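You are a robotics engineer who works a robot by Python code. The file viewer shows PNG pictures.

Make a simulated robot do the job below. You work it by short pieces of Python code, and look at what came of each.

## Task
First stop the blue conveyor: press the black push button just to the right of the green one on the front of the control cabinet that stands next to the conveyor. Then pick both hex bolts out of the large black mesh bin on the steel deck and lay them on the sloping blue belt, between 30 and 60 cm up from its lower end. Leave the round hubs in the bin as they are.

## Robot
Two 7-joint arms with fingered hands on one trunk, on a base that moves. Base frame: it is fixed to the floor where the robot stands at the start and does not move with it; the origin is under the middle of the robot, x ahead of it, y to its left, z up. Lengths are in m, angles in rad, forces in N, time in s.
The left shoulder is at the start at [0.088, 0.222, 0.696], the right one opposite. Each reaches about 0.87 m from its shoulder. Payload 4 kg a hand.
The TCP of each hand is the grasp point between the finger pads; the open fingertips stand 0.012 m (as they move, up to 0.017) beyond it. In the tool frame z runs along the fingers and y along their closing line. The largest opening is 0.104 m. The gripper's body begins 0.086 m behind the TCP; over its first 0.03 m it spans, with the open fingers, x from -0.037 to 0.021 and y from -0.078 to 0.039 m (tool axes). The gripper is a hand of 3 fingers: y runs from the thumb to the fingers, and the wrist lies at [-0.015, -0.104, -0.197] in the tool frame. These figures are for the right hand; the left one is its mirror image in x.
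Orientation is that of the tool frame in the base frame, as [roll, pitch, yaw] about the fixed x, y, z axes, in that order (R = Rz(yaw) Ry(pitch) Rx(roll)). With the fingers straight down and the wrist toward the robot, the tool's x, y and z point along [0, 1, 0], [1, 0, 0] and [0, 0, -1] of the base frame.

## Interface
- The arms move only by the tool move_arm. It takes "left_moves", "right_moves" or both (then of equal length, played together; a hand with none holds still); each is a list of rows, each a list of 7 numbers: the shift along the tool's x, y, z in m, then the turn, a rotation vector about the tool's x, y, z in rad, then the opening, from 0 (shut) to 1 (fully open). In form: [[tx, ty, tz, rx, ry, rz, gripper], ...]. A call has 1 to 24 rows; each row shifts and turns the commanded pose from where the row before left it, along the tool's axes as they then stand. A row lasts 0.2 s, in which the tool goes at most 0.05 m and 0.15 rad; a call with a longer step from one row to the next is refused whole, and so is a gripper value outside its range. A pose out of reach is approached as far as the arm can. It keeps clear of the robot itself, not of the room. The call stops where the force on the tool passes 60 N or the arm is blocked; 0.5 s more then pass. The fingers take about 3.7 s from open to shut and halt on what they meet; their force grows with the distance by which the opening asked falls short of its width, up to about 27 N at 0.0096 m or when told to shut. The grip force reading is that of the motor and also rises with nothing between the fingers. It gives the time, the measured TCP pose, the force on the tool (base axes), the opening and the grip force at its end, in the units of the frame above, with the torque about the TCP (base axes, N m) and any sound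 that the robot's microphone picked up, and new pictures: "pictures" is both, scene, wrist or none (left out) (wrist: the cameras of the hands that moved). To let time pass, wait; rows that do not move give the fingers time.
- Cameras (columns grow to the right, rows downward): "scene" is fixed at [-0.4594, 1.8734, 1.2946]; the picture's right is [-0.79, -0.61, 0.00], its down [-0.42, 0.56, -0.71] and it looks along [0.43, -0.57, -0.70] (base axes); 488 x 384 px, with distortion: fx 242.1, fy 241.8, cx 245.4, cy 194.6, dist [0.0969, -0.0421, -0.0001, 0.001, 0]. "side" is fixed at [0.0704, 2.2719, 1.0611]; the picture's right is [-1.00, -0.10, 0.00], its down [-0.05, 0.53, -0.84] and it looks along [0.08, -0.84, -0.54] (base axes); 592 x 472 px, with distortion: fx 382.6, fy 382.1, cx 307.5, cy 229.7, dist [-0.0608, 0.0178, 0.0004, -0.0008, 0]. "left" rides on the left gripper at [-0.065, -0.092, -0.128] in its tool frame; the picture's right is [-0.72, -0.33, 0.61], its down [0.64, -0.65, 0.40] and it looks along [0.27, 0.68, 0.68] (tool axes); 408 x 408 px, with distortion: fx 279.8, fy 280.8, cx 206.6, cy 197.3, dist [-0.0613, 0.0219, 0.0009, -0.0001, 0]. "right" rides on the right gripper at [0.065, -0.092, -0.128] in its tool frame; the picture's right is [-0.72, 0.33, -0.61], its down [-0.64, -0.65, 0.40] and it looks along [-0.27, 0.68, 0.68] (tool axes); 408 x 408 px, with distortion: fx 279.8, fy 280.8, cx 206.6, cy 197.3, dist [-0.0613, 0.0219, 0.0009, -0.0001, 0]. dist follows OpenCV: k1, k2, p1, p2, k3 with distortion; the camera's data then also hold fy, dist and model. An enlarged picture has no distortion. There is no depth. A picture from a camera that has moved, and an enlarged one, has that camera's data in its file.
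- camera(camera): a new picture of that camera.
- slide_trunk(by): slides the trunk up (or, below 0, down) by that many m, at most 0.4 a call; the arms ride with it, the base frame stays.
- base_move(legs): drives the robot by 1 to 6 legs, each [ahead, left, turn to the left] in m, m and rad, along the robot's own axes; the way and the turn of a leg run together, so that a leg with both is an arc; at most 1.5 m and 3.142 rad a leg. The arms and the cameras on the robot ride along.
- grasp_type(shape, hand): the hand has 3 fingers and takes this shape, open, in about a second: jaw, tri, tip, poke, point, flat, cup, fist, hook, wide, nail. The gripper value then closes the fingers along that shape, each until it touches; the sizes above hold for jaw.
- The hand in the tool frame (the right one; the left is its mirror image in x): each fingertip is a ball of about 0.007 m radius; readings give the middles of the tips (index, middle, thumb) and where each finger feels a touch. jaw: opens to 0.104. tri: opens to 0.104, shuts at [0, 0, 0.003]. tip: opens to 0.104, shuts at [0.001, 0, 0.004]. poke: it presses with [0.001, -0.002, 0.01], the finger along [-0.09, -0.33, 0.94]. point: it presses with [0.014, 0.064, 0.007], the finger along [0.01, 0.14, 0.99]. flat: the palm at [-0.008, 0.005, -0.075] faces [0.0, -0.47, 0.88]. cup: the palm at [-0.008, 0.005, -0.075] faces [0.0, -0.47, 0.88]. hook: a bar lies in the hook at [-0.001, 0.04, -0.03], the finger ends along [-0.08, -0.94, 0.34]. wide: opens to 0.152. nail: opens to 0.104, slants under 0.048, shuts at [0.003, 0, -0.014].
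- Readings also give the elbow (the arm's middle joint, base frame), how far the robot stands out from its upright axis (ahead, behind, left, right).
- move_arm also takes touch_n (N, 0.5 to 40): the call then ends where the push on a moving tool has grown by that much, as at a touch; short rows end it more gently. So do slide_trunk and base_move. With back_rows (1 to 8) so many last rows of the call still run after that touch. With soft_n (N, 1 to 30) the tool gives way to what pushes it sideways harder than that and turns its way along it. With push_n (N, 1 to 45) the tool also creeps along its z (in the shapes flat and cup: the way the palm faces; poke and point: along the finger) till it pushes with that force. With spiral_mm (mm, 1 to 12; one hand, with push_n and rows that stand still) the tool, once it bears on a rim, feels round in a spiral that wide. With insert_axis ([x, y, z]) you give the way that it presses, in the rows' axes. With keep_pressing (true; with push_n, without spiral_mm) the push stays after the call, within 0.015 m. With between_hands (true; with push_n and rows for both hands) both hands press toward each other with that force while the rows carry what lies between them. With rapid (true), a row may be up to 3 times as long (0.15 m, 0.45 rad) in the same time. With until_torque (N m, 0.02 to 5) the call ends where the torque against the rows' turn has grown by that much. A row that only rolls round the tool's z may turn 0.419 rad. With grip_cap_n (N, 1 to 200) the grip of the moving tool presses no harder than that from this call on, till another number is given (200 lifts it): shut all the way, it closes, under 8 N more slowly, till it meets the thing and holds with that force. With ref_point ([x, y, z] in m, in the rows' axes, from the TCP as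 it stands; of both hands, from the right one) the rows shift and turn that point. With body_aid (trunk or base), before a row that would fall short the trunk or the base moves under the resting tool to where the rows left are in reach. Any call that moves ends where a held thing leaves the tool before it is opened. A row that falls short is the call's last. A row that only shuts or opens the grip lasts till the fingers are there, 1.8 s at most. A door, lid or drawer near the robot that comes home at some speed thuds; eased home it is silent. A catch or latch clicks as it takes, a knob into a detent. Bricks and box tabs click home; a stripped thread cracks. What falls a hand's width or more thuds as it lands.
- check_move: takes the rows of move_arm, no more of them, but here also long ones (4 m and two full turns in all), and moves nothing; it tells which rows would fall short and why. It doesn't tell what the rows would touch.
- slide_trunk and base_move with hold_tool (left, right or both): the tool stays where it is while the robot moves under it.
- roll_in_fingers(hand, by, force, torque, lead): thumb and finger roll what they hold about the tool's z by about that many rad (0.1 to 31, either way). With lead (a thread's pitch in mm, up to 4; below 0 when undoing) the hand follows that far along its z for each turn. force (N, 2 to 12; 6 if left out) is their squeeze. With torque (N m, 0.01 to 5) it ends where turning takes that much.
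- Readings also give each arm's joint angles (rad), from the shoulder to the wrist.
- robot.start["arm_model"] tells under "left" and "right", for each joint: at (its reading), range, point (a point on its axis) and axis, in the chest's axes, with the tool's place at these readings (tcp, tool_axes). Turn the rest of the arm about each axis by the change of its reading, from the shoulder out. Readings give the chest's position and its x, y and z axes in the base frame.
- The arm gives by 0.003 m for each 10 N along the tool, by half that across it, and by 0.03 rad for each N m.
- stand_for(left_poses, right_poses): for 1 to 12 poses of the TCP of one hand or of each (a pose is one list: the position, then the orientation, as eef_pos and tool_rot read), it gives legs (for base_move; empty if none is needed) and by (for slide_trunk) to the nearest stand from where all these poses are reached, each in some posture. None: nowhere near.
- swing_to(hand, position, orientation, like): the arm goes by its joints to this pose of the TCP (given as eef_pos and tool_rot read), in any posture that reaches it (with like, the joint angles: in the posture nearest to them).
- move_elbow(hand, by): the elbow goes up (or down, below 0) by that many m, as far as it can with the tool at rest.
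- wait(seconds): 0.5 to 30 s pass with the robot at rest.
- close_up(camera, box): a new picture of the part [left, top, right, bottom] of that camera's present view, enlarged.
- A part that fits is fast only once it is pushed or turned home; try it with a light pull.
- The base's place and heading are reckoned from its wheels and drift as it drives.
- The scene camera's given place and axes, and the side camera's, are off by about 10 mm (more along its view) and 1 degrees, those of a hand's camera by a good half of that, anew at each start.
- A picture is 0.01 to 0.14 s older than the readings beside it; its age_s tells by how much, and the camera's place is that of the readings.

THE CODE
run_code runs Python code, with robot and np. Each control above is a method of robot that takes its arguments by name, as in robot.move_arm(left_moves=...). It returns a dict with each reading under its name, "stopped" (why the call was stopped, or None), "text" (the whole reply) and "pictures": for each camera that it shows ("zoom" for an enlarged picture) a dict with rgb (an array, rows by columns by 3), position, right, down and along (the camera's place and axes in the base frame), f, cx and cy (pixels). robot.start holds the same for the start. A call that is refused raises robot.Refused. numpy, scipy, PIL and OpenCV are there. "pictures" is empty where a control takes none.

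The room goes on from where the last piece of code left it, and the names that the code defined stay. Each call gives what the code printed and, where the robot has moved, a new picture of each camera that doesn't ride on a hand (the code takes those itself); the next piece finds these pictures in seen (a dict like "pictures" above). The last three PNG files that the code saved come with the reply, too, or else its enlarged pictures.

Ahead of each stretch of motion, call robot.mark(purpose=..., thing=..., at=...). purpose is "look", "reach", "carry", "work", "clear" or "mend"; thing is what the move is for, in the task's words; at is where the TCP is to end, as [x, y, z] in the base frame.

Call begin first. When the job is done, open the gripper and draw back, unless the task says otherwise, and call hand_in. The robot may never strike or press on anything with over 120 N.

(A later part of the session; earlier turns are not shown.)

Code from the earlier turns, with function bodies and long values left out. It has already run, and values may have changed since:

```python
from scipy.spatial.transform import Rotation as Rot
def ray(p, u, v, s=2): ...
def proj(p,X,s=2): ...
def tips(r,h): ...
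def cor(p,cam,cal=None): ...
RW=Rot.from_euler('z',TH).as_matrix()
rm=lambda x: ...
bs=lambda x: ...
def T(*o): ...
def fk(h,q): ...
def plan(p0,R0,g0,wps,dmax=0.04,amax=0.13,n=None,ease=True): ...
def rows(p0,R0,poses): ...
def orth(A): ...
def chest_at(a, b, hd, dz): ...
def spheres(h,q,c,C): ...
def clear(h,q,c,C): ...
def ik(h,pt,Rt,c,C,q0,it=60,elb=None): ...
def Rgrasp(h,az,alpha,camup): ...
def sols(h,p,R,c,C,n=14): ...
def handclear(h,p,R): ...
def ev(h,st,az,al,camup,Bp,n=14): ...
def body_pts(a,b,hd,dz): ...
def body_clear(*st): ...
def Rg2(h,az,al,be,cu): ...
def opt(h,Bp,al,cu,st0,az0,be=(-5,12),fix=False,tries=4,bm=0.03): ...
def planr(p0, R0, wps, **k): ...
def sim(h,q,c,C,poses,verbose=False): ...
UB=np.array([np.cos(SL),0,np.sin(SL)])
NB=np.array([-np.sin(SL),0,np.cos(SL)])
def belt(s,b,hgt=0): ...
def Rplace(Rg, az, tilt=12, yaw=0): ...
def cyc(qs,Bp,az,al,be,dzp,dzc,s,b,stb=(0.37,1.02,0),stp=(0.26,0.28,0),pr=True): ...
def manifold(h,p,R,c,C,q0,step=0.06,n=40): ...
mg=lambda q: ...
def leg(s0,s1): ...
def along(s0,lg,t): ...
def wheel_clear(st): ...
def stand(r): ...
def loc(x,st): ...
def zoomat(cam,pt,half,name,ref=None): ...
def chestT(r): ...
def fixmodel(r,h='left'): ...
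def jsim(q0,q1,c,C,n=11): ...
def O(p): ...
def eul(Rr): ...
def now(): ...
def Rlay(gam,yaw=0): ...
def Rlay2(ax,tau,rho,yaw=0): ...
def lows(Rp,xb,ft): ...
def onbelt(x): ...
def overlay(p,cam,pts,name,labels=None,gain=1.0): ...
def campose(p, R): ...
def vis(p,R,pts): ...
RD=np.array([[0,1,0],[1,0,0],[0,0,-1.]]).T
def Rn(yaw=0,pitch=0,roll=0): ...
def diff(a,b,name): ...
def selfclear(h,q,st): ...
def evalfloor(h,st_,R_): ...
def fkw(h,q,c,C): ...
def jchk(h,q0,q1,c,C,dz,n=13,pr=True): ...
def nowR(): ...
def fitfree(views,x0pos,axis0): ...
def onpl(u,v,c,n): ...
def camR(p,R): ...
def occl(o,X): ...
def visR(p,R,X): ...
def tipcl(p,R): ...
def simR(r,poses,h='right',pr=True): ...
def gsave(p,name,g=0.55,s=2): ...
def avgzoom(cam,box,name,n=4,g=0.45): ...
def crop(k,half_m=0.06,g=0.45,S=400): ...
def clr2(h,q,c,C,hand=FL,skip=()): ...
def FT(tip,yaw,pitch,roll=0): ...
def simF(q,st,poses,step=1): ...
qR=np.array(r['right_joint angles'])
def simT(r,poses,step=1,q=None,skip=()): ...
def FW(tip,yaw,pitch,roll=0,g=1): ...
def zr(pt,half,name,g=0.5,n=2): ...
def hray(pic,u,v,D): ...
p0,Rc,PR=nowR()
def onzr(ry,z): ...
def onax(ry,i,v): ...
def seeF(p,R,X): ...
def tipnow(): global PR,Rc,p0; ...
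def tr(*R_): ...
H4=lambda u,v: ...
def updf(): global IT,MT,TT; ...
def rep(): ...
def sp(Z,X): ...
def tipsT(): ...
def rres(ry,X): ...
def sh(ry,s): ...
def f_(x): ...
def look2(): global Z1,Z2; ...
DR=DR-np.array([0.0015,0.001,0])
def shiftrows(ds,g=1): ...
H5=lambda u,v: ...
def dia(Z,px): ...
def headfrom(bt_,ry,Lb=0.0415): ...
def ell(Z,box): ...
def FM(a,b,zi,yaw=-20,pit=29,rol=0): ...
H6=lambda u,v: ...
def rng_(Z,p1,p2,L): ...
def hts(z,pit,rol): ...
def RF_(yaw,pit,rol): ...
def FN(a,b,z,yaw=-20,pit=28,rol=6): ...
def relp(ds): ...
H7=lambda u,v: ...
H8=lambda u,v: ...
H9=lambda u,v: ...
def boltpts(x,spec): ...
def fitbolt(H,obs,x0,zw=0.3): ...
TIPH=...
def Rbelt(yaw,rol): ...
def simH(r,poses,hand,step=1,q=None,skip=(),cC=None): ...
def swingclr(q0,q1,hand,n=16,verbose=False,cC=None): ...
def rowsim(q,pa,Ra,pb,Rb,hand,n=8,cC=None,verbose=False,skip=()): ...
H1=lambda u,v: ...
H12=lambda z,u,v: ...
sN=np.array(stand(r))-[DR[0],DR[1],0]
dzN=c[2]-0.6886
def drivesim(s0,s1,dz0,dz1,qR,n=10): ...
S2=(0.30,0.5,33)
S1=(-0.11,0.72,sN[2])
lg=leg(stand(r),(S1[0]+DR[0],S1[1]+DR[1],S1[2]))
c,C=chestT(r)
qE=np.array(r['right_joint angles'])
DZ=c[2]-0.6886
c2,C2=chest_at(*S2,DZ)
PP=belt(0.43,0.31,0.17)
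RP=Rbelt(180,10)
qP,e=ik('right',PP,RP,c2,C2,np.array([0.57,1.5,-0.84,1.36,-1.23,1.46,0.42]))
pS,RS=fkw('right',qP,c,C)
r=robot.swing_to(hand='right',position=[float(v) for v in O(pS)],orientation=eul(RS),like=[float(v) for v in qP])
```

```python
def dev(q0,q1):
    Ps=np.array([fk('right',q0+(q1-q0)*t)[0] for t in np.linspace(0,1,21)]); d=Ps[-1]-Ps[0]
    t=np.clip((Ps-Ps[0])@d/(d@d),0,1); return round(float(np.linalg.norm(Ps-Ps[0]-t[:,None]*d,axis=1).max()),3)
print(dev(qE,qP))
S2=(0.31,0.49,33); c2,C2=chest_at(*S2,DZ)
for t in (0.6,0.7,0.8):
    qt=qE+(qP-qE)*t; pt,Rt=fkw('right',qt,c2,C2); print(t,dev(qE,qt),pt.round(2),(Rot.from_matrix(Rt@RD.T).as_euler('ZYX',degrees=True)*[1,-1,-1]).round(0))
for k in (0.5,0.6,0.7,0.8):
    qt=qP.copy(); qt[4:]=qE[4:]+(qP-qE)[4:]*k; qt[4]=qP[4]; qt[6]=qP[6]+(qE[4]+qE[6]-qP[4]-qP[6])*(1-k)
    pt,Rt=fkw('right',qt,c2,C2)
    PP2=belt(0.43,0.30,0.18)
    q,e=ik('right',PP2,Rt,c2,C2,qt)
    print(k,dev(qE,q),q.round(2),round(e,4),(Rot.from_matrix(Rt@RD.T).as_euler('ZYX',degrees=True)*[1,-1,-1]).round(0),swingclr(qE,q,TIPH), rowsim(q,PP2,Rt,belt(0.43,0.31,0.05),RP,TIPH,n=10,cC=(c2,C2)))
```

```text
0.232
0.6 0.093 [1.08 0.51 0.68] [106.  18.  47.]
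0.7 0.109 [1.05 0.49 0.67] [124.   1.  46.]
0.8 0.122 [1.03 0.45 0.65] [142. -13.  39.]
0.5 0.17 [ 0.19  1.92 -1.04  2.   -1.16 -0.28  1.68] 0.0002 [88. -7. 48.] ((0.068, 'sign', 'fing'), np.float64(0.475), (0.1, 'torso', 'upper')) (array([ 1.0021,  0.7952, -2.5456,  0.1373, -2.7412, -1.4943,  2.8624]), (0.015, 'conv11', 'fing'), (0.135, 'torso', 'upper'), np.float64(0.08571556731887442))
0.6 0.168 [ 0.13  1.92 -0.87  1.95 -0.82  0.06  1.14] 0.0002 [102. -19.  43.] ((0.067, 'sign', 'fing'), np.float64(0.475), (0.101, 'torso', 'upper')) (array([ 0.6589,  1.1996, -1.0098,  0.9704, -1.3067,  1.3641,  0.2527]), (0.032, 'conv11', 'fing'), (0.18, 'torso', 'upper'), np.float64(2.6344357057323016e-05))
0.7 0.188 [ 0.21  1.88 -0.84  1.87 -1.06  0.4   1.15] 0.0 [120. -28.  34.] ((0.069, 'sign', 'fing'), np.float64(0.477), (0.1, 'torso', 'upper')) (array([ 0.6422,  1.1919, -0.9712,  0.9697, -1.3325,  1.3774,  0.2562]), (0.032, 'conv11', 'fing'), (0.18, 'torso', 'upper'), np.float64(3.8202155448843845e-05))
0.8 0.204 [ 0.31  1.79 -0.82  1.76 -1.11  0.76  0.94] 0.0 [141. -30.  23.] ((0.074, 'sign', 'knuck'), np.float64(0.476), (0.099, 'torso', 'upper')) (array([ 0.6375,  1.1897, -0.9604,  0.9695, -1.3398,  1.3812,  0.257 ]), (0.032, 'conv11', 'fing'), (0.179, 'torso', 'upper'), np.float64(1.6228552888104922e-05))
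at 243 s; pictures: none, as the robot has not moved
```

```python
sN=np.array(stand(r))-[DR[0],DR[1],0]
def drivemin(s0,s1,dz,qR,n=14):
    lg=np.array(leg(s0,s1)); s=np.array(s0,float); w=(9,)
    for i in range(n):
        h=np.radians(s[2])+lg[2]/n/2; s[0]+=(np.cos(h)*lg[0]-np.sin(h)*lg[1])/n; s[1]+=(np.sin(h)*lg[0]+np.cos(h)*lg[1])/n; s[2]+=np.degrees(lg[2])/n
        w=min(w,clr2('right',qR,*chest_at(*s,dz),TIPH)[0])
    return w
cand=[]
for ypr in ((150,-22,22),(160,-20,18),(170,-20,12)):
    for s_ in (0.5,0.55):
        for b_ in (0.31,0.35):
            PP2=belt(s_,b_,0.17); Rt=Rn(*ypr)
            q,e=ik('right',PP2,Rt,c2,C2,qE+(qP-qE)*0.92)
            if e>1e-3: continue
            qq,w,sc,em=rowsim(q,PP2,Rt,belt(0.43,0.31,0.05),RP,TIPH,n=8,cC=(c2,C2))
            cand.append((ypr,s_,b_,q)); print(len(cand)-1,ypr,s_,b_,dev(qE,q),q.round(2),swingclr(qE,q,TIPH)[0],drivemin(sN,S2,DZ,q),qq.round(2))
```

```text
0 (150, -22, 22) 0.5 0.31 0.17 [ 0.51  1.49 -0.71  1.26 -1.1   1.26  0.66] (0.076, 'endpl', 'fing') (0.138, 'chF1', 'fing') [ 0.62  1.18 -0.91  0.97 -1.38  1.4   0.26]
1 (150, -22, 22) 0.5 0.35 0.162 [ 0.57  1.44 -0.73  1.3  -1.16  1.25  0.76] (0.074, 'endpl', 'fing') (0.121, 'chF2', 'fing') [ 0.62  1.18 -0.91  0.97 -1.37  1.4   0.26]
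2 (150, -22, 22) 0.55 0.31 0.177 [ 0.71  1.35 -0.75  0.97 -1.18  1.42  0.58] (0.062, 'endpl', 'fing') (0.15, 'conv12', 'fing') [ 0.62  1.18 -0.91  0.97 -1.37  1.4   0.26]
3 (150, -22, 22) 0.55 0.35 0.164 [ 0.75  1.31 -0.76  1.02 -1.22  1.4   0.67] (0.062, 'endpl', 'fing') (0.141, 'chF2', 'fing') [ 0.62  1.18 -0.91  0.97 -1.37  1.4   0.26]
4 (160, -20, 18) 0.5 0.31 0.189 [ 0.62  1.42 -0.76  1.15 -1.16  1.44  0.54] (0.069, 'endpl', 'fing') (0.14, 'chF1', 'fing') [ 0.62  1.18 -0.91  0.97 -1.38  1.4   0.26]
5 (160, -20, 18) 0.5 0.35 0.178 [ 0.67  1.37 -0.77  1.18 -1.2   1.43  0.63] (0.068, 'endpl', 'fing') (0.124, 'chF2', 'fing') [ 0.62  1.18 -0.91  0.97 -1.38  1.4   0.26]
6 (160, -20, 18) 0.55 0.31 0.199 [ 0.82  1.27 -0.8   0.8  -1.26  1.59  0.42] (0.052, 'endpl', 'fing') (0.152, 'conv12', 'fing') [ 0.61  1.18 -0.9   0.97 -1.38  1.4   0.26]
7 (160, -20, 18) 0.55 0.35 0.184 [ 0.85  1.23 -0.81  0.86 -1.28  1.56  0.51] (0.053, 'endpl', 'fing') (0.144, 'chF2', 'fing') [ 0.61  1.18 -0.9   0.97 -1.38  1.4   0.26]
8 (170, -20, 12) 0.5 0.31 0.211 [ 0.71  1.37 -0.81  1.1  -1.27  1.55  0.47] (0.065, 'endpl', 'fing') (0.142, 'chF1', 'fing') [ 0.61  1.18 -0.9   0.97 -1.38  1.4   0.26]
9 (170, -20, 12) 0.5 0.35 0.198 [ 0.76  1.32 -0.83  1.13 -1.3   1.55  0.56] (0.063, 'endpl', 'fing') (0.126, 'chF2', 'fing') [ 0.61  1.18 -0.9   0.97 -1.38  1.4   0.26]
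10 (170, -20, 12) 0.55 0.31 0.222 [ 0.91  1.21 -0.86  0.73 -1.37  1.68  0.32] (0.046, 'endpl', 'fing') (0.152, 'conv12', 'fing') [ 0.61  1.17 -0.89  0.97 -1.39  1.41  0.26]
11 (170, -20, 12) 0.55 0.35 0.207 [ 0.94  1.17 -0.87  0.77 -1.38  1.67  0.4 ] (0.046, 'endpl', 'fing') (0.147, 'chF2', 'fing') [ 0.61  1.18 -0.89  0.97 -1.38  1.4   0.26]
at 243 s; pictures: none, as the robot has not moved
```

```python
qP=cand[0][3]; pS,RS=fkw('right',qP,c,C)
r=robot.swing_to(hand='right',position=[float(v) for v in O(pS)],orientation=eul(RS),like=[float(v) for v in qP]); rep(); print(r['right_grip_width'])
qR=np.array(r['right_joint angles']); w=drivemin(sN,S2,DZ,qR); print(w)
ok=r['stopped'] is None and r['right_grip_width']>0.04 and np.abs(qR-qP).max()<0.5 and w[0]>0.08
if ok:
    lg=leg(stand(r),(S2[0]+DR[0],S2[1]+DR[1],S2[2])); print(lg)
    r=robot.base_move(legs=[lg]); rep(); print(r['right_grip_width'],stand(r))
tipnow(); print(rm(p0)-DR,onbelt(rm(p0)-DR)); gsave(PR,'right_now.png',0.8)
```

```text
Traceback (most recent call last):
  File "code188", line 3, in <module>
    r=robot.swing_to(hand='right',position=[float(v) for v in O(pS)],orientation=eul(RS),like=[float(v) for v in qP]); rep(); print(r['right_grip_width'])
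Refused: it found no way there; nothing moved
at 243 s; pictures: scene, side
```

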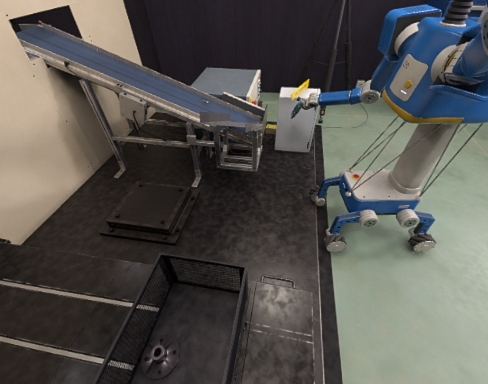

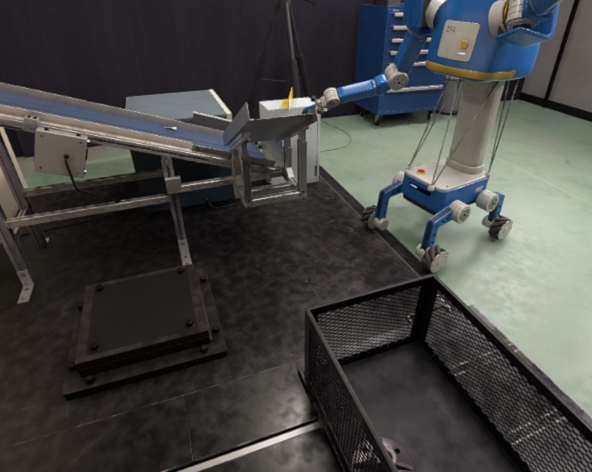

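```python
tipnow()
off=(rm(p0)-DR)-fkw('right',qE,c,C)[0]; print(off)
def jposes(q0,q1,n,g=0):
    return [(O(fkw('right',q0+(q1-q0)*t,c,C)[0]+off),RW@fkw('right',q0+(q1-q0)*t,c,C)[1],g) for t in np.linspace(0,1,n+1)[1:]]
ps=jposes(qE,qP,20)
k=robot.check_move(right_moves=rows(p0,Rc,ps)); print(k['text'])
k=robot.check_move(right_moves=rows(p0,Rc,ps[-1:])); print(k['text'])
k=robot.stand_for(right_poses=[[*map(float,O(pS)),*eul(RS)]]); print(k['text'])
k=robot.stand_for(right_poses=[[*map(float,O(belt(0.42,0.31,0.013))),*eul(RP)]]); print(k['text'])
```

```text
middle [0.3898 0.06   0.4667] index [0.4048 0.0695 0.4839] ypr [-90.1   0.1 -33.2]
[-0.0015  0.0005  0.0048]
every row is in reach
right fingertips at the last pose, as now bent (base frame): [[0.283, 0.46, 0.693], [0.279, 0.445, 0.76], [0.33, 0.437, 0.716]]
every row is in reach
right fingertips at the last pose, as now bent (base frame): [[0.283, 0.46, 0.693], [0.279, 0.446, 0.76], [0.33, 0.437, 0.716]]
legs: [[0.0, -0.075, 0.0]]
by: 0.0
legs: [[0.375, -0.375, 0.0], [0.0, 0.0, 0.524]]
by: -0.2
at 243 s; pictures: scene, side
```

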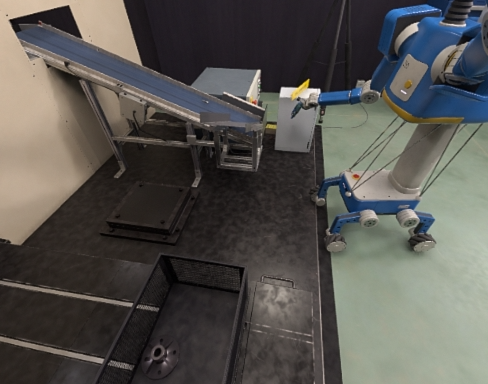

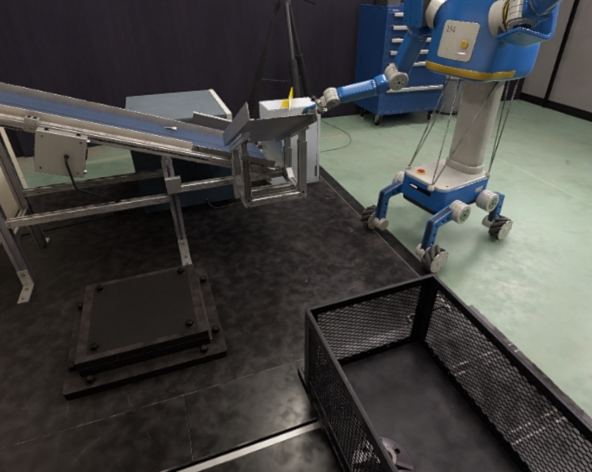

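```python
def here(p,R,cC=None):   # pose at stand S2 -> same arm pose at the present stand (true room)
    cc,CC=cC or (c2,C2); C0=Rot.from_euler('z',sN[2],degrees=True).as_matrix()
    return c+C0@CC.T@(np.array(p)-cc), C0@CC.T@R
def W(p,R,g=0): return (O(p),RW@R,g)
for rol in (0,10,25,35):
    Rf=Rbelt(180,rol)
    tail=[W(*here(belt(0.42,0.31,hh),Rf)) for hh in (0.15,0.05,0.013,-0.02)]
    for nm,head in (('direct',[]),('joint',jposes(qE,qP,16))):
        k=robot.check_move(right_moves=rows(p0,Rc,head+tail)); print(rol,nm,k['text'].split('right fingertips')[0][:400])
print('sim direct')
Rf=Rbelt(180,10); ps=plan(p0,Rc,0,[W(*here(belt(0.42,0.31,0.15),Rf))]); simH(r,ps,TIPH)
print('sim joint'); simH(r,jposes(qE,qP,32),TIPH,step=2)
```

```text
0 direct every row is in reach

0 joint every row is in reach

10 direct every row is in reach

10 joint every row is in reach

25 direct right hand would fall short: row 4 (row 4: the arm is stretched; short by 0.005 m and 0.0 rad; the last pose is in reach with the trunk moved by -0.15 m; with body_aid the robot looks for a place from which the rows are in reach)

25 joint every row is in reach

35 direct right hand would fall short: row 4 (row 4: the arm is stretched; short by 0.027 m and 0.0 rad; the last pose is in reach with the trunk moved by -0.05 m; with body_aid the robot looks for a place from which the rows are in reach)

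35 joint right hand would fall short: row 20 (row 20: the arm is stretched; short by 0.027 m and 0.0 rad; the last pose is in reach with the trunk moved by -0.05 m; with body_aid the robot looks for a place from which the rows are in reach)

sim direct
[0.409 0.17  0.462] [-0.13  0.39  0.38  1.33 -0.25 -0.82  1.85] 0.0 (0.07, 'sign', 'fing') (0.156, 'sign', 'flange') (0.08, 'torso', 'upper') el [0.   0.38 0.71] wr [0.3  0.28 0.62]
[0.41  0.179 0.474] [-0.1   0.36  0.41  1.39 -0.24 -0.96  1.88] 0.0 (0.079, 'sign', 'fing') (0.163, 'sign', 'flange') (0.075, 'torso', 'upper') el [0.01 0.39 0.71] wr [0.31 0.29 0.64]
[0.412 0.188 0.485] [-0.06  0.33  0.44  1.43 -0.24 -1.1   1.92] 0.0 (0.089, 'sign', 'fing') (0.17, 'sign', 'flange') (0.07, 'torso', 'upper') el [0.02 0.4  0.7 ] wr [0.32 0.3  0.66]
[0.413 0.196 0.497] [-0.02  0.31  0.47  1.46 -0.25 -1.24  1.95] 0.0 (0.101, 'sign', 'fing') (0.178, 'sign', 'flange') (0.066, 'torso', 'upper') el [0.04 0.41 0.7 ] wr [0.34 0.3  0.68]
[0.414 0.205 0.509] [ 0.03  0.3   0.5   1.48 -0.25 -1.36  2.  ] 0.0 (0.112, 'sign', 'fing') (0.186, 'sign', 'flange') (0.063, 'torso', 'upper') el [0.05 0.42 0.7 ] wr [0.35 0.31 0.7 ]
[0.415 0.213 0.521] [ 0.08  0.28  0.53  1.5  -0.26 -1.48  2.04] 0.0 (0.125, 'sign', 'fing') (0.195, 'sign', 'flange') (0.06, 'torso', 'upper') el [0.07 0.42 0.7 ] wr [0.37 0.31 0.72]
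[0.416 0.222 0.533] [ 0.13  0.27  0.57  1.5  -0.26 -1.59  2.09] 0.0 (0.137, 'sign', 'fing') (0.204, 'sign', 'flange') (0.058, 'torso', 'upper') el [0.08 0.43 0.7 ] wr [0.38 0.31 0.73]
[0.417 0.231 0.545] [ 0.18  0.27  0.6   1.5  -0.27 -1.7   2.15] 0.0 (0.151, 'sign', 'fing') (0.213, 'sign', 'flange') (0.056, 'torso', 'upper') el [0.1  0.43 0.71] wr [0.39 0.31 0.75]
[0.418 0.239 0.557] [ 0.24  0.26  0.64  1.49 -0.28 -1.8   2.2 ] 0.0 (0.159, 'endpl', 'fing') (0.222, 'sign', 'flange') (0.055, 'torso', 'upper') el [0.11 0.44 0.71] wr [0.4  0.31 0.77]
[0.42  0.248 0.569] [ 0.29  0.26  0.68  1.48 -0.28 -1.89  2.26] 0.0 (0.163, 'endpl', 'fing') (0.227, 'sign', 'cam') (0.054, 'torso', 'upper') el [0.13 0.44 0.72] wr [0.42 0.31 0.78]
[0.421 0.257 0.581] [ 0.35  0.26  0.72  1.47 -0.29 -1.97  2.32] 0.0 (0.168, 'endpl', 'fing') (0.229, 'sign', 'cam') (0.053, 'torso', 'upper') el [0.15 0.45 0.72] wr [0.42 0.31 0.8 ]
[0.422 0.265 0.592] [ 0.54  0.13  0.99  1.46 -0.59 -1.96  2.2 ] 0.0 (0.174, 'endpl', 'fing') (0.232, 'sign', 'cam') (0.034, 'torso', 'upper') el [0.19 0.5  0.74] wr [0.43 0.3  0.81]
[0.423 0.274 0.604] [ 0.7   0.09  1.2   1.45 -0.79 -1.95  2.16] 0.0001 (0.18, 'endpl', 'fing') (0.234, 'sign', 'cam') (0.04, 'torso', 'upper') el [0.22 0.53 0.77] wr [0.44 0.3  0.83]
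[0.424 0.282 0.616] [ 0.84  0.08  1.37  1.44 -0.93 -1.95  2.16] 0.0001 (0.187, 'endpl', 'fing') (0.236, 'sign', 'cam') (0.053, 'torso', 'upper') el [0.25 0.54 0.79] wr [0.44 0.29 0.84]
[0.425 0.291 0.628] [ 0.96  0.09  1.52  1.43 -1.05 -1.94  2.19] 0.0 (0.195, 'endpl', 'fing') (0.239, 'sign', 'cam') (0.066, 'torso', 'upper') el [0.27 0.55 0.82] wr [0.45 0.28 0.85]
[0.426 0.3   0.64 ] [ 1.07  0.12  1.65  1.42 -1.15 -1.94  2.24] 0.0 (0.198, 'bar0', 'fing') (0.243, 'sign', 'cam') (0.078, 'torso', 'upper') el [0.29 0.56 0.85] wr [0.45 0.28 0.86]
[0.427 0.304 0.646] [ 1.09  0.13  1.67  1.42 -1.15 -1.97  2.28] 0.0 (0.199, 'bar0', 'fing') (0.245, 'sign', 'cam') (0.081, 'torso', 'upper') el [0.29 0.55 0.86] wr [0.45 0.27 0.87]
sim joint
[0.438 0.17  0.476] [-0.12  0.44  0.33  1.3  -0.28 -0.69  1.8 ] 0.0 (0.068, 'sign', 'fing') (0.146, 'sign', 'flange') (0.09, 'torso', 'upper') el [0.01 0.37 0.72] wr [0.3  0.27 0.62]
[0.491 0.184 0.518] [-0.08  0.51  0.26  1.3  -0.33 -0.57  1.73] 0.0 (0.091, 'endpl', 'fing') (0.145, 'sign', 'flange') (0.103, 'torso', 'upper') el [0.03 0.35 0.73] wr [0.33 0.28 0.64]
[0.536 0.206 0.558] [-0.04  0.59  0.19  1.29 -0.39 -0.44  1.67] 0.0 (0.083, 'endpl', 'fing') (0.16, 'sign', 'flange') (0.115, 'torso', 'upper') el [0.05 0.34 0.74] wr [0.35 0.28 0.66]
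[0.573 0.232 0.596] [ 0.    0.66  0.12  1.29 -0.44 -0.32  1.6 ] 0.0 (0.088, 'endpl', 'fing') (0.17, 'bar0', 'cam') (0.127, 'torso', 'upper') el [0.06 0.33 0.75] wr [0.37 0.28 0.68]
[0.601 0.262 0.628] [ 0.04  0.73  0.05  1.29 -0.5  -0.2   1.54] 0.0 (0.109, 'endpl', 'fing') (0.168, 'bar0', 'cam') (0.137, 'torso', 'upper') el [0.08 0.31 0.77] wr [0.39 0.28 0.7 ]
[0.62  0.293 0.655] [ 0.09  0.8  -0.02  1.29 -0.57 -0.07  1.47] 0.0 (0.128, 'chN1', 'fing') (0.169, 'bar0', 'cam') (0.147, 'torso', 'upper') el [0.09 0.3  0.78] wr [0.41 0.29 0.72]
[0.632 0.323 0.676] [ 0.13  0.86 -0.08  1.29 -0.63  0.06  1.41] 0.0 (0.137, 'bar0', 'fing') (0.173, 'bar0', 'cam') (0.155, 'torso', 'upper') el [0.1  0.29 0.8 ] wr [0.42 0.29 0.74]
[0.636 0.349 0.691] [ 0.17  0.92 -0.13  1.29 -0.7   0.19  1.34] 0.0 (0.138, 'bar0', 'fing') (0.179, 'bar0', 'cam') (0.162, 'torso', 'upper') el [0.12 0.28 0.81] wr [0.43 0.29 0.76]
[0.634 0.369 0.699] [ 0.2   0.98 -0.19  1.29 -0.76  0.32  1.27] 0.0 (0.141, 'bar0', 'fing') (0.187, 'bar0', 'cam') (0.169, 'torso', 'upper') el [0.13 0.28 0.83] wr [0.44 0.28 0.78]
[0.626 0.383 0.703] [ 0.24  1.04 -0.24  1.28 -0.83  0.46  1.2 ] 0.0 (0.145, 'bar0', 'fing') (0.199, 'bar0', 'cam') (0.175, 'torso', 'upper') el [0.13 0.27 0.85] wr [0.45 0.28 0.8 ]
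[0.614 0.389 0.703] [ 0.27  1.1  -0.29  1.28 -0.89  0.59  1.12] 0.0 (0.142, 'bar1', 'fing') (0.216, 'bar0', 'cam') (0.181, 'torso', 'upper') el [0.14 0.26 0.87] wr [0.46 0.28 0.81]
[0.599 0.386 0.7  ] [ 0.31  1.16 -0.34  1.28 -0.94  0.73  1.04] 0.0 (0.135, 'bar1', 'fing') (0.228, 'bar0', 'flange') (0.186, 'torso', 'upper') el [0.14 0.26 0.88] wr [0.46 0.27 0.83]
[0.58  0.374 0.697] [ 0.34  1.22 -0.39  1.28 -1.    0.86  0.97] 0.0 (0.135, 'bar1', 'fing') (0.24, 'bar0', 'flange') (0.191, 'torso', 'upper') el [0.15 0.25 0.9 ] wr [0.46 0.26 0.85]
[0.559 0.355 0.696] [ 0.37  1.28 -0.43  1.28 -1.05  0.99  0.89] 0.0 (0.141, 'bar0', 'fing') (0.255, 'bar0', 'flange') (0.197, 'torso', 'upper') el [0.15 0.24 0.92] wr [0.47 0.25 0.87]
[0.534 0.328 0.697] [ 0.39  1.35 -0.48  1.27 -1.11  1.13  0.81] 0.0 (0.155, 'bar0', 'fing') (0.253, 'sign', 'cam') (0.202, 'torso', 'upper') el [0.15 0.24 0.94] wr [0.46 0.24 0.89]
[0.507 0.295 0.702] [ 0.41  1.41 -0.52  1.27 -1.16  1.26  0.74] 0.0 (0.186, 'bar0', 'fing') (0.258, 'sign', 'cam') (0.208, 'torso', 'upper') el [0.14 0.23 0.96] wr [0.46 0.23 0.91]
[0.493 0.277 0.707] [ 0.42  1.44 -0.54  1.27 -1.19  1.33  0.7 ] 0.0 (0.207, 'bar0', 'fing') (0.263, 'sign', 'cam') (0.211, 'torso', 'upper') el [0.14 0.23 0.97] wr [0.46 0.22 0.92]
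at 243 s; pictures: scene, side
```

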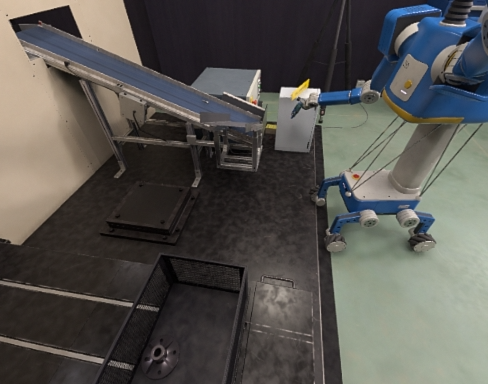

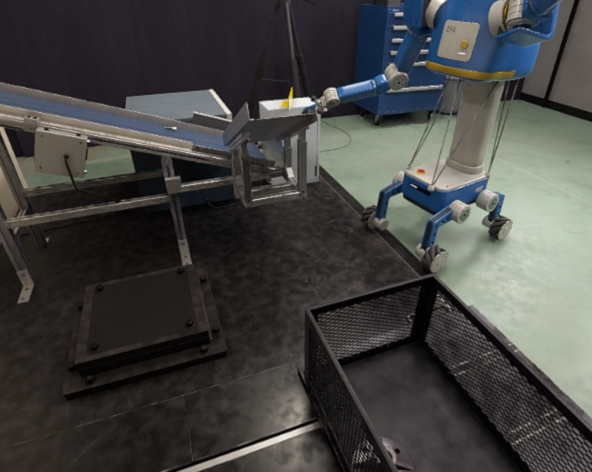

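```python
Rf=Rbelt(180,10); ps=plan(p0,Rc,0,[W(*here(belt(0.43,0.30,0.135),Rf))])
rw=rows(p0,Rc,ps); k=robot.check_move(right_moves=rw); print(k['text'])
if k['text'].startswith('every'):
    r=robot.move_arm(right_moves=rw); rep(); print(r['right_grip_width'])
    qR=np.array(r['right_joint angles']); DZ=chestT(r)[0][2]-0.6886; w=drivemin(sN,S2,DZ,qR); print(w,DZ)
    tipnow(); err=np.linalg.norm(p0-ps[-1][0]); print(err,Rot.from_matrix(Rc.T@ps[-1][1]).magnitude())
    k=robot.check_move(right_moves=rows(p0,Rc,[W(*here(belt(0.43,0.31,hh),Rf)) for hh in (0.05,0.013,-0.01)])); print(k['text'])
    if r['stopped'] is None and r['right_grip_width']>0.04 and w[0]>0.06 and err<0.01 and k['text'].startswith('every'):
        lg=leg(stand(r),(S2[0]+DR[0],S2[1]+DR[1],S2[2])); print(lg)
        r=robot.base_move(legs=[lg]); rep(); print(r['right_grip_width'],stand(r))
tipnow(); print(rm(p0)-DR,onbelt(rm(p0)-DR)); gsave(PR,'right_now.png',0.8)
```

```text
every row is in reach
right fingertips at the last pose, as now bent (base frame): [[0.224, 0.434, 0.623], [0.229, 0.433, 0.691], [0.277, 0.438, 0.643]]
t 247.3 stopped None F room [-0.8 -1.3 -0.5] M [ 0.01  0.   -0.02] tips [[0.0005, 0.0252, 0.0046], [-0.0092, -0.003, -0.0583], [0.0008, -0.0326, 0.003]] touch [[0.0002, 0.0203, 0.0039], None, [0.0011, -0.0273, 0.0027]] q [0.995, 0.187, 1.564, 1.288, -1.021, -1.997, 2.374] elbow [0.289 0.515 0.835] trunk [-0.412, 0.528]
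['stops so far: 1']
0.0423
(0.078, 'chF0', 'fing') 0.30910000000000004
middle [0.3407 0.3348 0.6184] index [0.3396 0.3106 0.6236] ypr [157.5 -19.3  10.1]
0.0016956080590319166 0.004415043223998988
every row is in reach
right fingertips at the last pose, as now bent (base frame): [[0.27, 0.448, 0.487], [0.276, 0.446, 0.556], [0.324, 0.45, 0.507]]
[0.30733330592757774, -0.3655609569011702, 0.392470904936626]
t 250.8 stopped None F room [-0.8  0.4 -1.2] M [ 0.01 -0.03  0.  ] tips [[0.0005, 0.0252, 0.0046], [-0.0092, -0.003, -0.0583], [0.0008, -0.0326, 0.003]] touch [[-0.0004, 0.0211, 0.0036], None, [0.0009, -0.027, 0.0022]] q [0.99, 0.183, 1.567, 1.286, -1.014, -1.988, 2.377] elbow [0.743 0.453 0.834] trunk [-0.411, 0.529]
['stops so far: 1']
0.0423 (np.float64(0.27336952998230946), np.float64(0.4835249735817698), np.float64(32.51465289847479))
middle [0.8591 0.3075 0.6195] index [0.867  0.2846 0.6248] ypr [179.2 -19.4  10.1]
[0.9658 0.2998 0.6353] [0.4117 0.2998 0.1416]
at 251 s; pictures: scene, side, right_now.png
```

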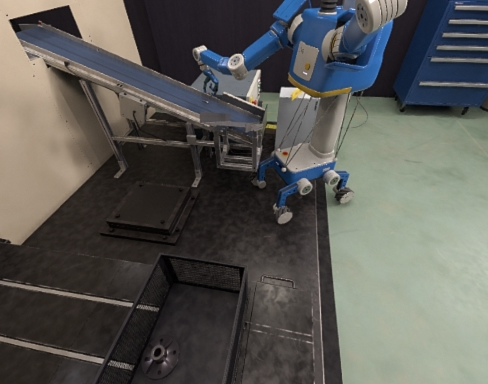

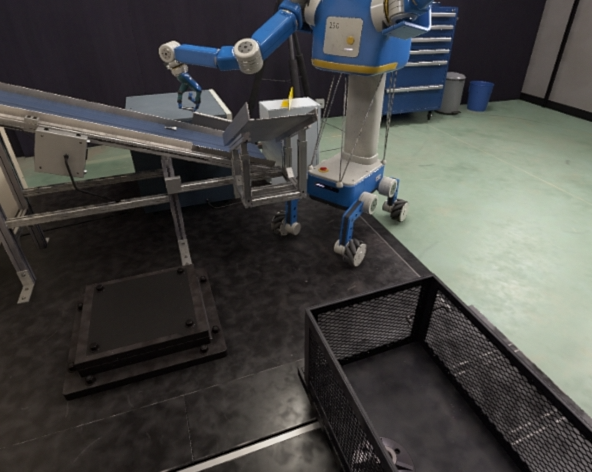

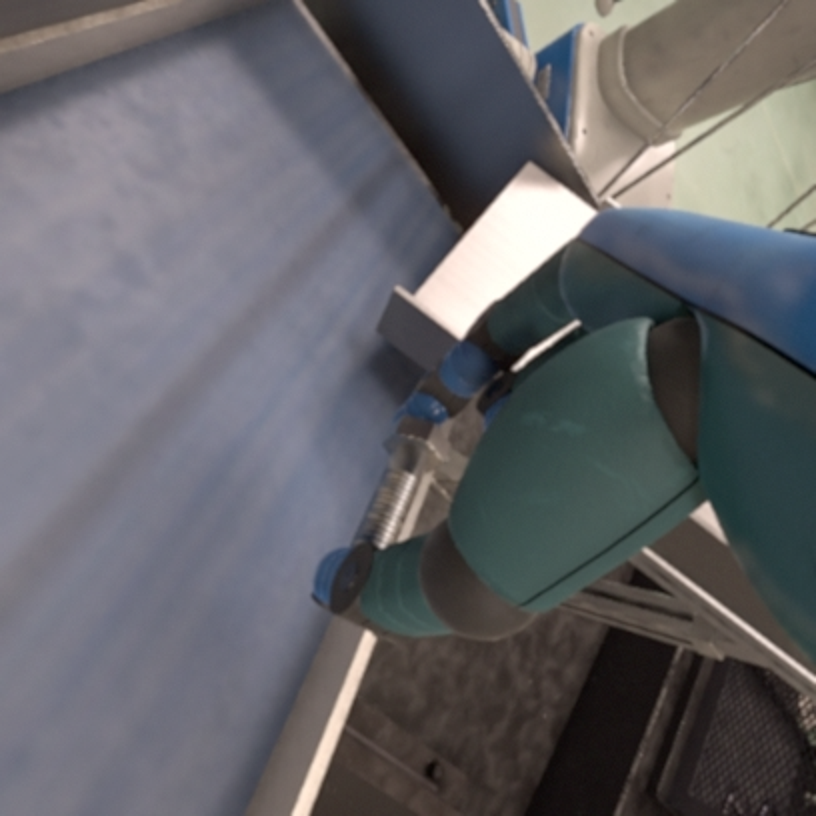

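```python
ptrue=bs(rm(p0)-DR)
Zs=zoomat('side',ptrue,50,'zs.png'); Zc=zoomat('scene',ptrue,41,'zc.png')
tp=tips(r,'right')
for t in tp: print(proj(cor(Zs,'side'),bs(rm(t)-DR),2),proj(cor(Zc,'scene'),bs(rm(t)-DR),2))
Z6=zr(rm(p0)-DR,75,'z6.png',g=0.6)
def onB(ry,h=0):
    o,d=rm(ry[0]),rm(ry[1]); t=((belt(0,0,h)-o)@NB)/(d@NB); return onbelt(o+t*d)
for uv in ((0,96),(280,0),(243,815),(330,618),(305,22),(455,232),(10,600),(395,178)):
    print(uv,onB(hray(PR,*uv,DR)))
```

```text
[[672.892  522.7498]] [[536.8675 412.5465]]
[[626.5812 327.7248]] [[514.5957 283.9006]]
[[510.6925 477.9344]] [[440.8341 368.9848]]
(0, 96) [ 0.3036  0.1069 -0.    ]
(280, 0) [0.0365 0.1111 0.    ]
(243, 815) [ 0.4893  0.3933 -0.    ]
(330, 618) [0.3955 0.3938 0.    ]
(305, 22) [0.0246 0.1328 0.    ]
(455, 232) [0.0292 0.3478 0.    ]
(10, 600) [ 0.4657  0.2593 -0.    ]
(395, 178) [0.0596 0.2715 0.    ]
at 251 s; pictures: zs.png, zc.png, z6.png
```

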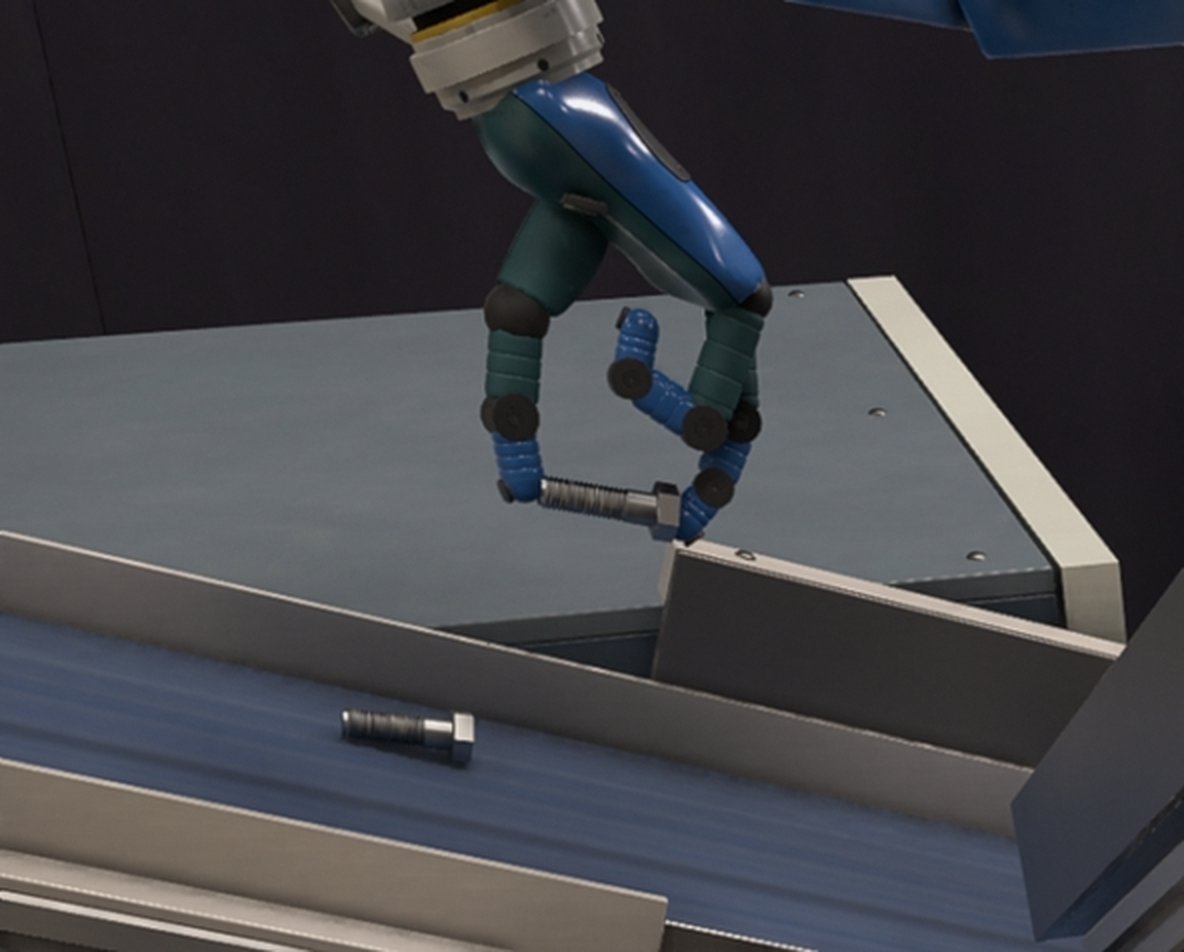

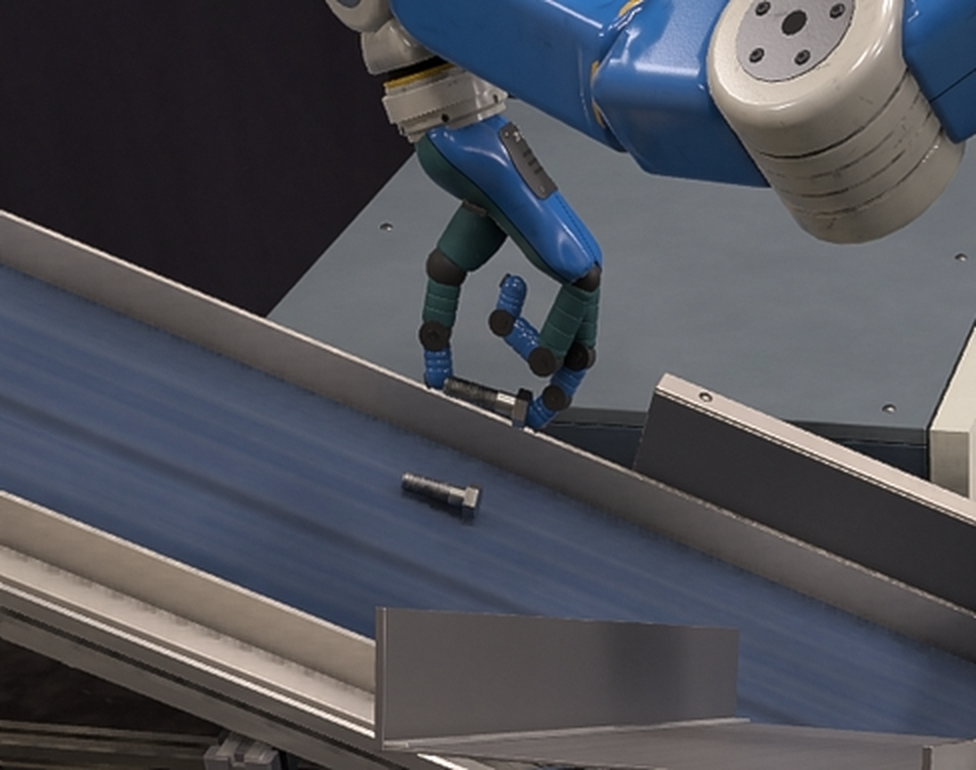

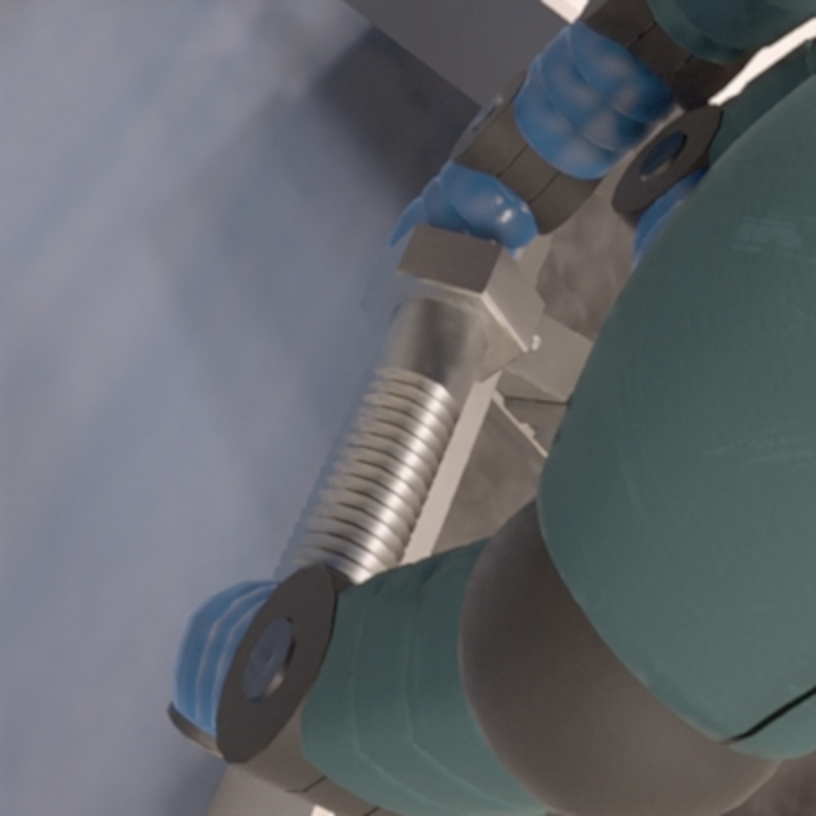

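```python
ds=[]
for t,(a1,a2) in zip(tp,(((688,523),(538,415)),((639,326),(512,288)),((522,484),(436,374)))):
    x,e=T(('side',Zs,*a1),('scene',Zc,*a2)); ds.append(rm(t)-x); print((rm(t)-x).round(4),e)
def pl(pic,cam,a,b):
    d1=rm(ray(cor(pic,cam),*a)[1]); d2=rm(ray(cor(pic,cam),*b)[1]); n=np.cross(d1,d2); return n/np.linalg.norm(n)
nh=pl(Z6,'right',(368,378),(280,577))+pl(Z6,'right',(461,420),(405,567)); nh/=np.linalg.norm(nh)
ns=pl(Zs,'side',(541,490),(666,512)); nc=pl(Zc,'scene',(446,385),(522,408))
def desc(u):
    u=u/np.linalg.norm(u); u=u*np.sign(-u@UB); return 'yaw off',round(np.degrees(np.arctan2(-u[1],-u@UB)),1),'elev',round(np.degrees(np.arcsin(u@NB)),1)
u=np.linalg.svd(np.array([nh,ns,nc]))[2][-1]; print('measured',desc(u))
el=np.arcsin(0.0043/0.0415); ut=Rn(-90.2,0,-33).T@np.array([0,-np.cos(el),np.sin(el)]); print('from grasp',desc(RW.T@Rc@ut),ut)
print('bolt1',[onbelt(T(('side',Zs,*a1),('scene',Zc,*a2))[0]) for a1,a2 in (((345,723),(404,483)),((463,738),(471,501)))])
```

```text
[-0.0193 -0.0183 -0.0027] [0.0005, 0.0005]
[-0.0203 -0.0222 -0.0034] [0.0001, 0.0001]
[-0.0211 -0.0221 -0.0021] [0.0009, 0.0009]
measured ('yaw off', np.float64(3.3), 'elev', np.float64(3.9))
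from grasp ('yaw off', np.float64(3.5), 'elev', np.float64(4.3)) [ 0.0593  0.9946 -0.085 ]
bolt1 [array([0.4741, 0.1949, 0.0069]), array([0.4313, 0.1946, 0.0118])]
at 251 s; pictures: none, as the robot has not moved
```

```python
DR=np.array([-0.020,-0.020,0])
Rr=RW.T@Rc; un=Rr@ut; ud=-UB*np.cos(el)+NB*np.sin(el); ax=np.cross(un,ud); RF=Rot.from_rotvec(ax/np.linalg.norm(ax)*np.arcsin(np.linalg.norm(ax))).as_matrix()@Rr
print(desc(RF@ut),onbelt(rm(p0)-DR))
sB,bB=0.42,0.305
ps=plan(p0,Rc,0,[W(belt(sB,bB,0.028),RF)],n=7)
k=robot.check_move(right_moves=rows(p0,Rc,ps+[W(belt(sB,bB,0.0),RF)])); print(k['text']); simH(r,ps,TIPH,step=2)
if k['text'].startswith('every'):
    robot.mark(purpose='carry',thing='second hex bolt, onto the sloping blue belt',at=[float(v) for v in O(belt(sB,bB,0.013))])
    r=robot.move_arm(right_moves=rows(p0,Rc,ps)); rep(); tipnow(); print(onbelt(rm(p0)-DR),desc(RW.T@Rc@ut))
    if r['stopped'] is None:
        ps=[W(belt(sB,bB,hh),RF) for hh in np.r_[0.024,0.021,0.019,np.arange(0.0175,0.002,-0.0012)]]
        r=robot.move_arm(right_moves=rows(p0,Rc,ps),touch_n=2.5); rep(); tipnow(); print(onbelt(rm(p0)-DR),desc(RW.T@Rc@ut),r['right_grip_width'])
ptrue=bs(rm(p0)-DR); Zs=zoomat('side',ptrue,50,'zs.png'); Z7=zr(rm(p0)-DR,75,'z7.png',g=0.7)
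```

```text
('yaw off', np.float64(0.0), 'elev', np.float64(5.9)) [0.4083 0.3124 0.1428]
every row is in reach
right fingertips at the last pose, as now bent (base frame): [[0.749, 0.694, 0.492], [0.757, 0.694, 0.56], [0.799, 0.713, 0.51]]
[0.966 0.312 0.627] [ 0.99  0.2   1.58  1.27 -1.   -1.98  2.38] 0.0001 (0.116, 'conv10', 'fing') (0.16, 'chF6', 'elbow') (0.081, 'torso', 'upper') el [0.74 0.47 0.84] wr [1.   0.29 0.85]
[0.983 0.309 0.592] [ 0.97  0.27  1.62  1.08 -0.97 -1.89  2.47] 0.0 (0.078, 'conv11', 'fing') (0.167, 'chF6', 'elbow') (0.087, 'torso', 'upper') el [0.74 0.45 0.84] wr [1.02 0.29 0.81]
[0.999 0.307 0.557] [ 0.94  0.37  1.65  0.84 -0.93 -1.78  2.59] 0.0 (0.04, 'conv11', 'fing') (0.133, 'conv11', 'flange') (0.098, 'torso', 'upper') el [0.75 0.42 0.84] wr [1.04 0.28 0.78]
[1.012 0.305 0.531] [ 0.9   0.49  1.68  0.55 -0.91 -1.67  2.72] 0.0001 (0.011, 'conv9', 'fing') (0.104, 'conv11', 'flange') (0.114, 'torso', 'upper') el [0.76 0.38 0.85] wr [1.05 0.28 0.75]
t 253.3 stopped None F room [ 0.3 -0.4 -1.5] M [-0.01 -0.    0.01] tips [[0.0005, 0.0252, 0.0046], [-0.0092, -0.003, -0.0583], [-0.0003, -0.0329, 0.0035]] touch [[0.0005, 0.0206, 0.004], None, [-0.0001, -0.0272, 0.0019]] q [0.92, 0.525, 1.778, 0.478, -1.025, -1.616, 2.735] elbow [0.77  0.364 0.851] trunk [-0.411, 0.529]
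['stops so far: 1']
middle [0.9056 0.3182 0.5184] index [0.9123 0.2949 0.5231] ypr [175.7 -18.2  11.1]
[0.4207 0.3042 0.0287] ('yaw off', np.float64(0.1), 'elev', np.float64(5.4))
t 256.1 stopped stopped in row 11 (right hand): the force on the tool changed by as much as was asked; the commanded pose now lies on the row's line, as far along as the tool got F room [ 0.1 -1.7 -0.8] M [ 0.01  0.02 -0.03] tips [[0.0005, 0.0252, 0.0046], [-0.0092, -0.003, -0.0583], [-0.001, -0.032, 0.0036]] touch [[-0.0003, 0.0213, 0.0047], None, [0.0003, -0.0276, 0.0022]] q [0.878, 0.552, 1.717, 0.396, -0.941, -1.553, 2.798] elbow [0.765 0.348 0.848] trunk [-0.411, 0.529]
['stops so far: 1', "stopped in row 11 (right hand): the force on the tool changed by as much as was asked; the commanded pose now lies on the row's line, as far along as the tool got"]
middle [0.9101 0.3156 0.4989] index [0.9161 0.2922 0.5043] ypr [174.6 -20.   10.2]
[0.4188 0.2993 0.0124] ('yaw off', np.float64(-1.0), 'elev', np.float64(3.7)) 0.0424
at 256 s; pictures: scene, side, zs.png, z7.png
```

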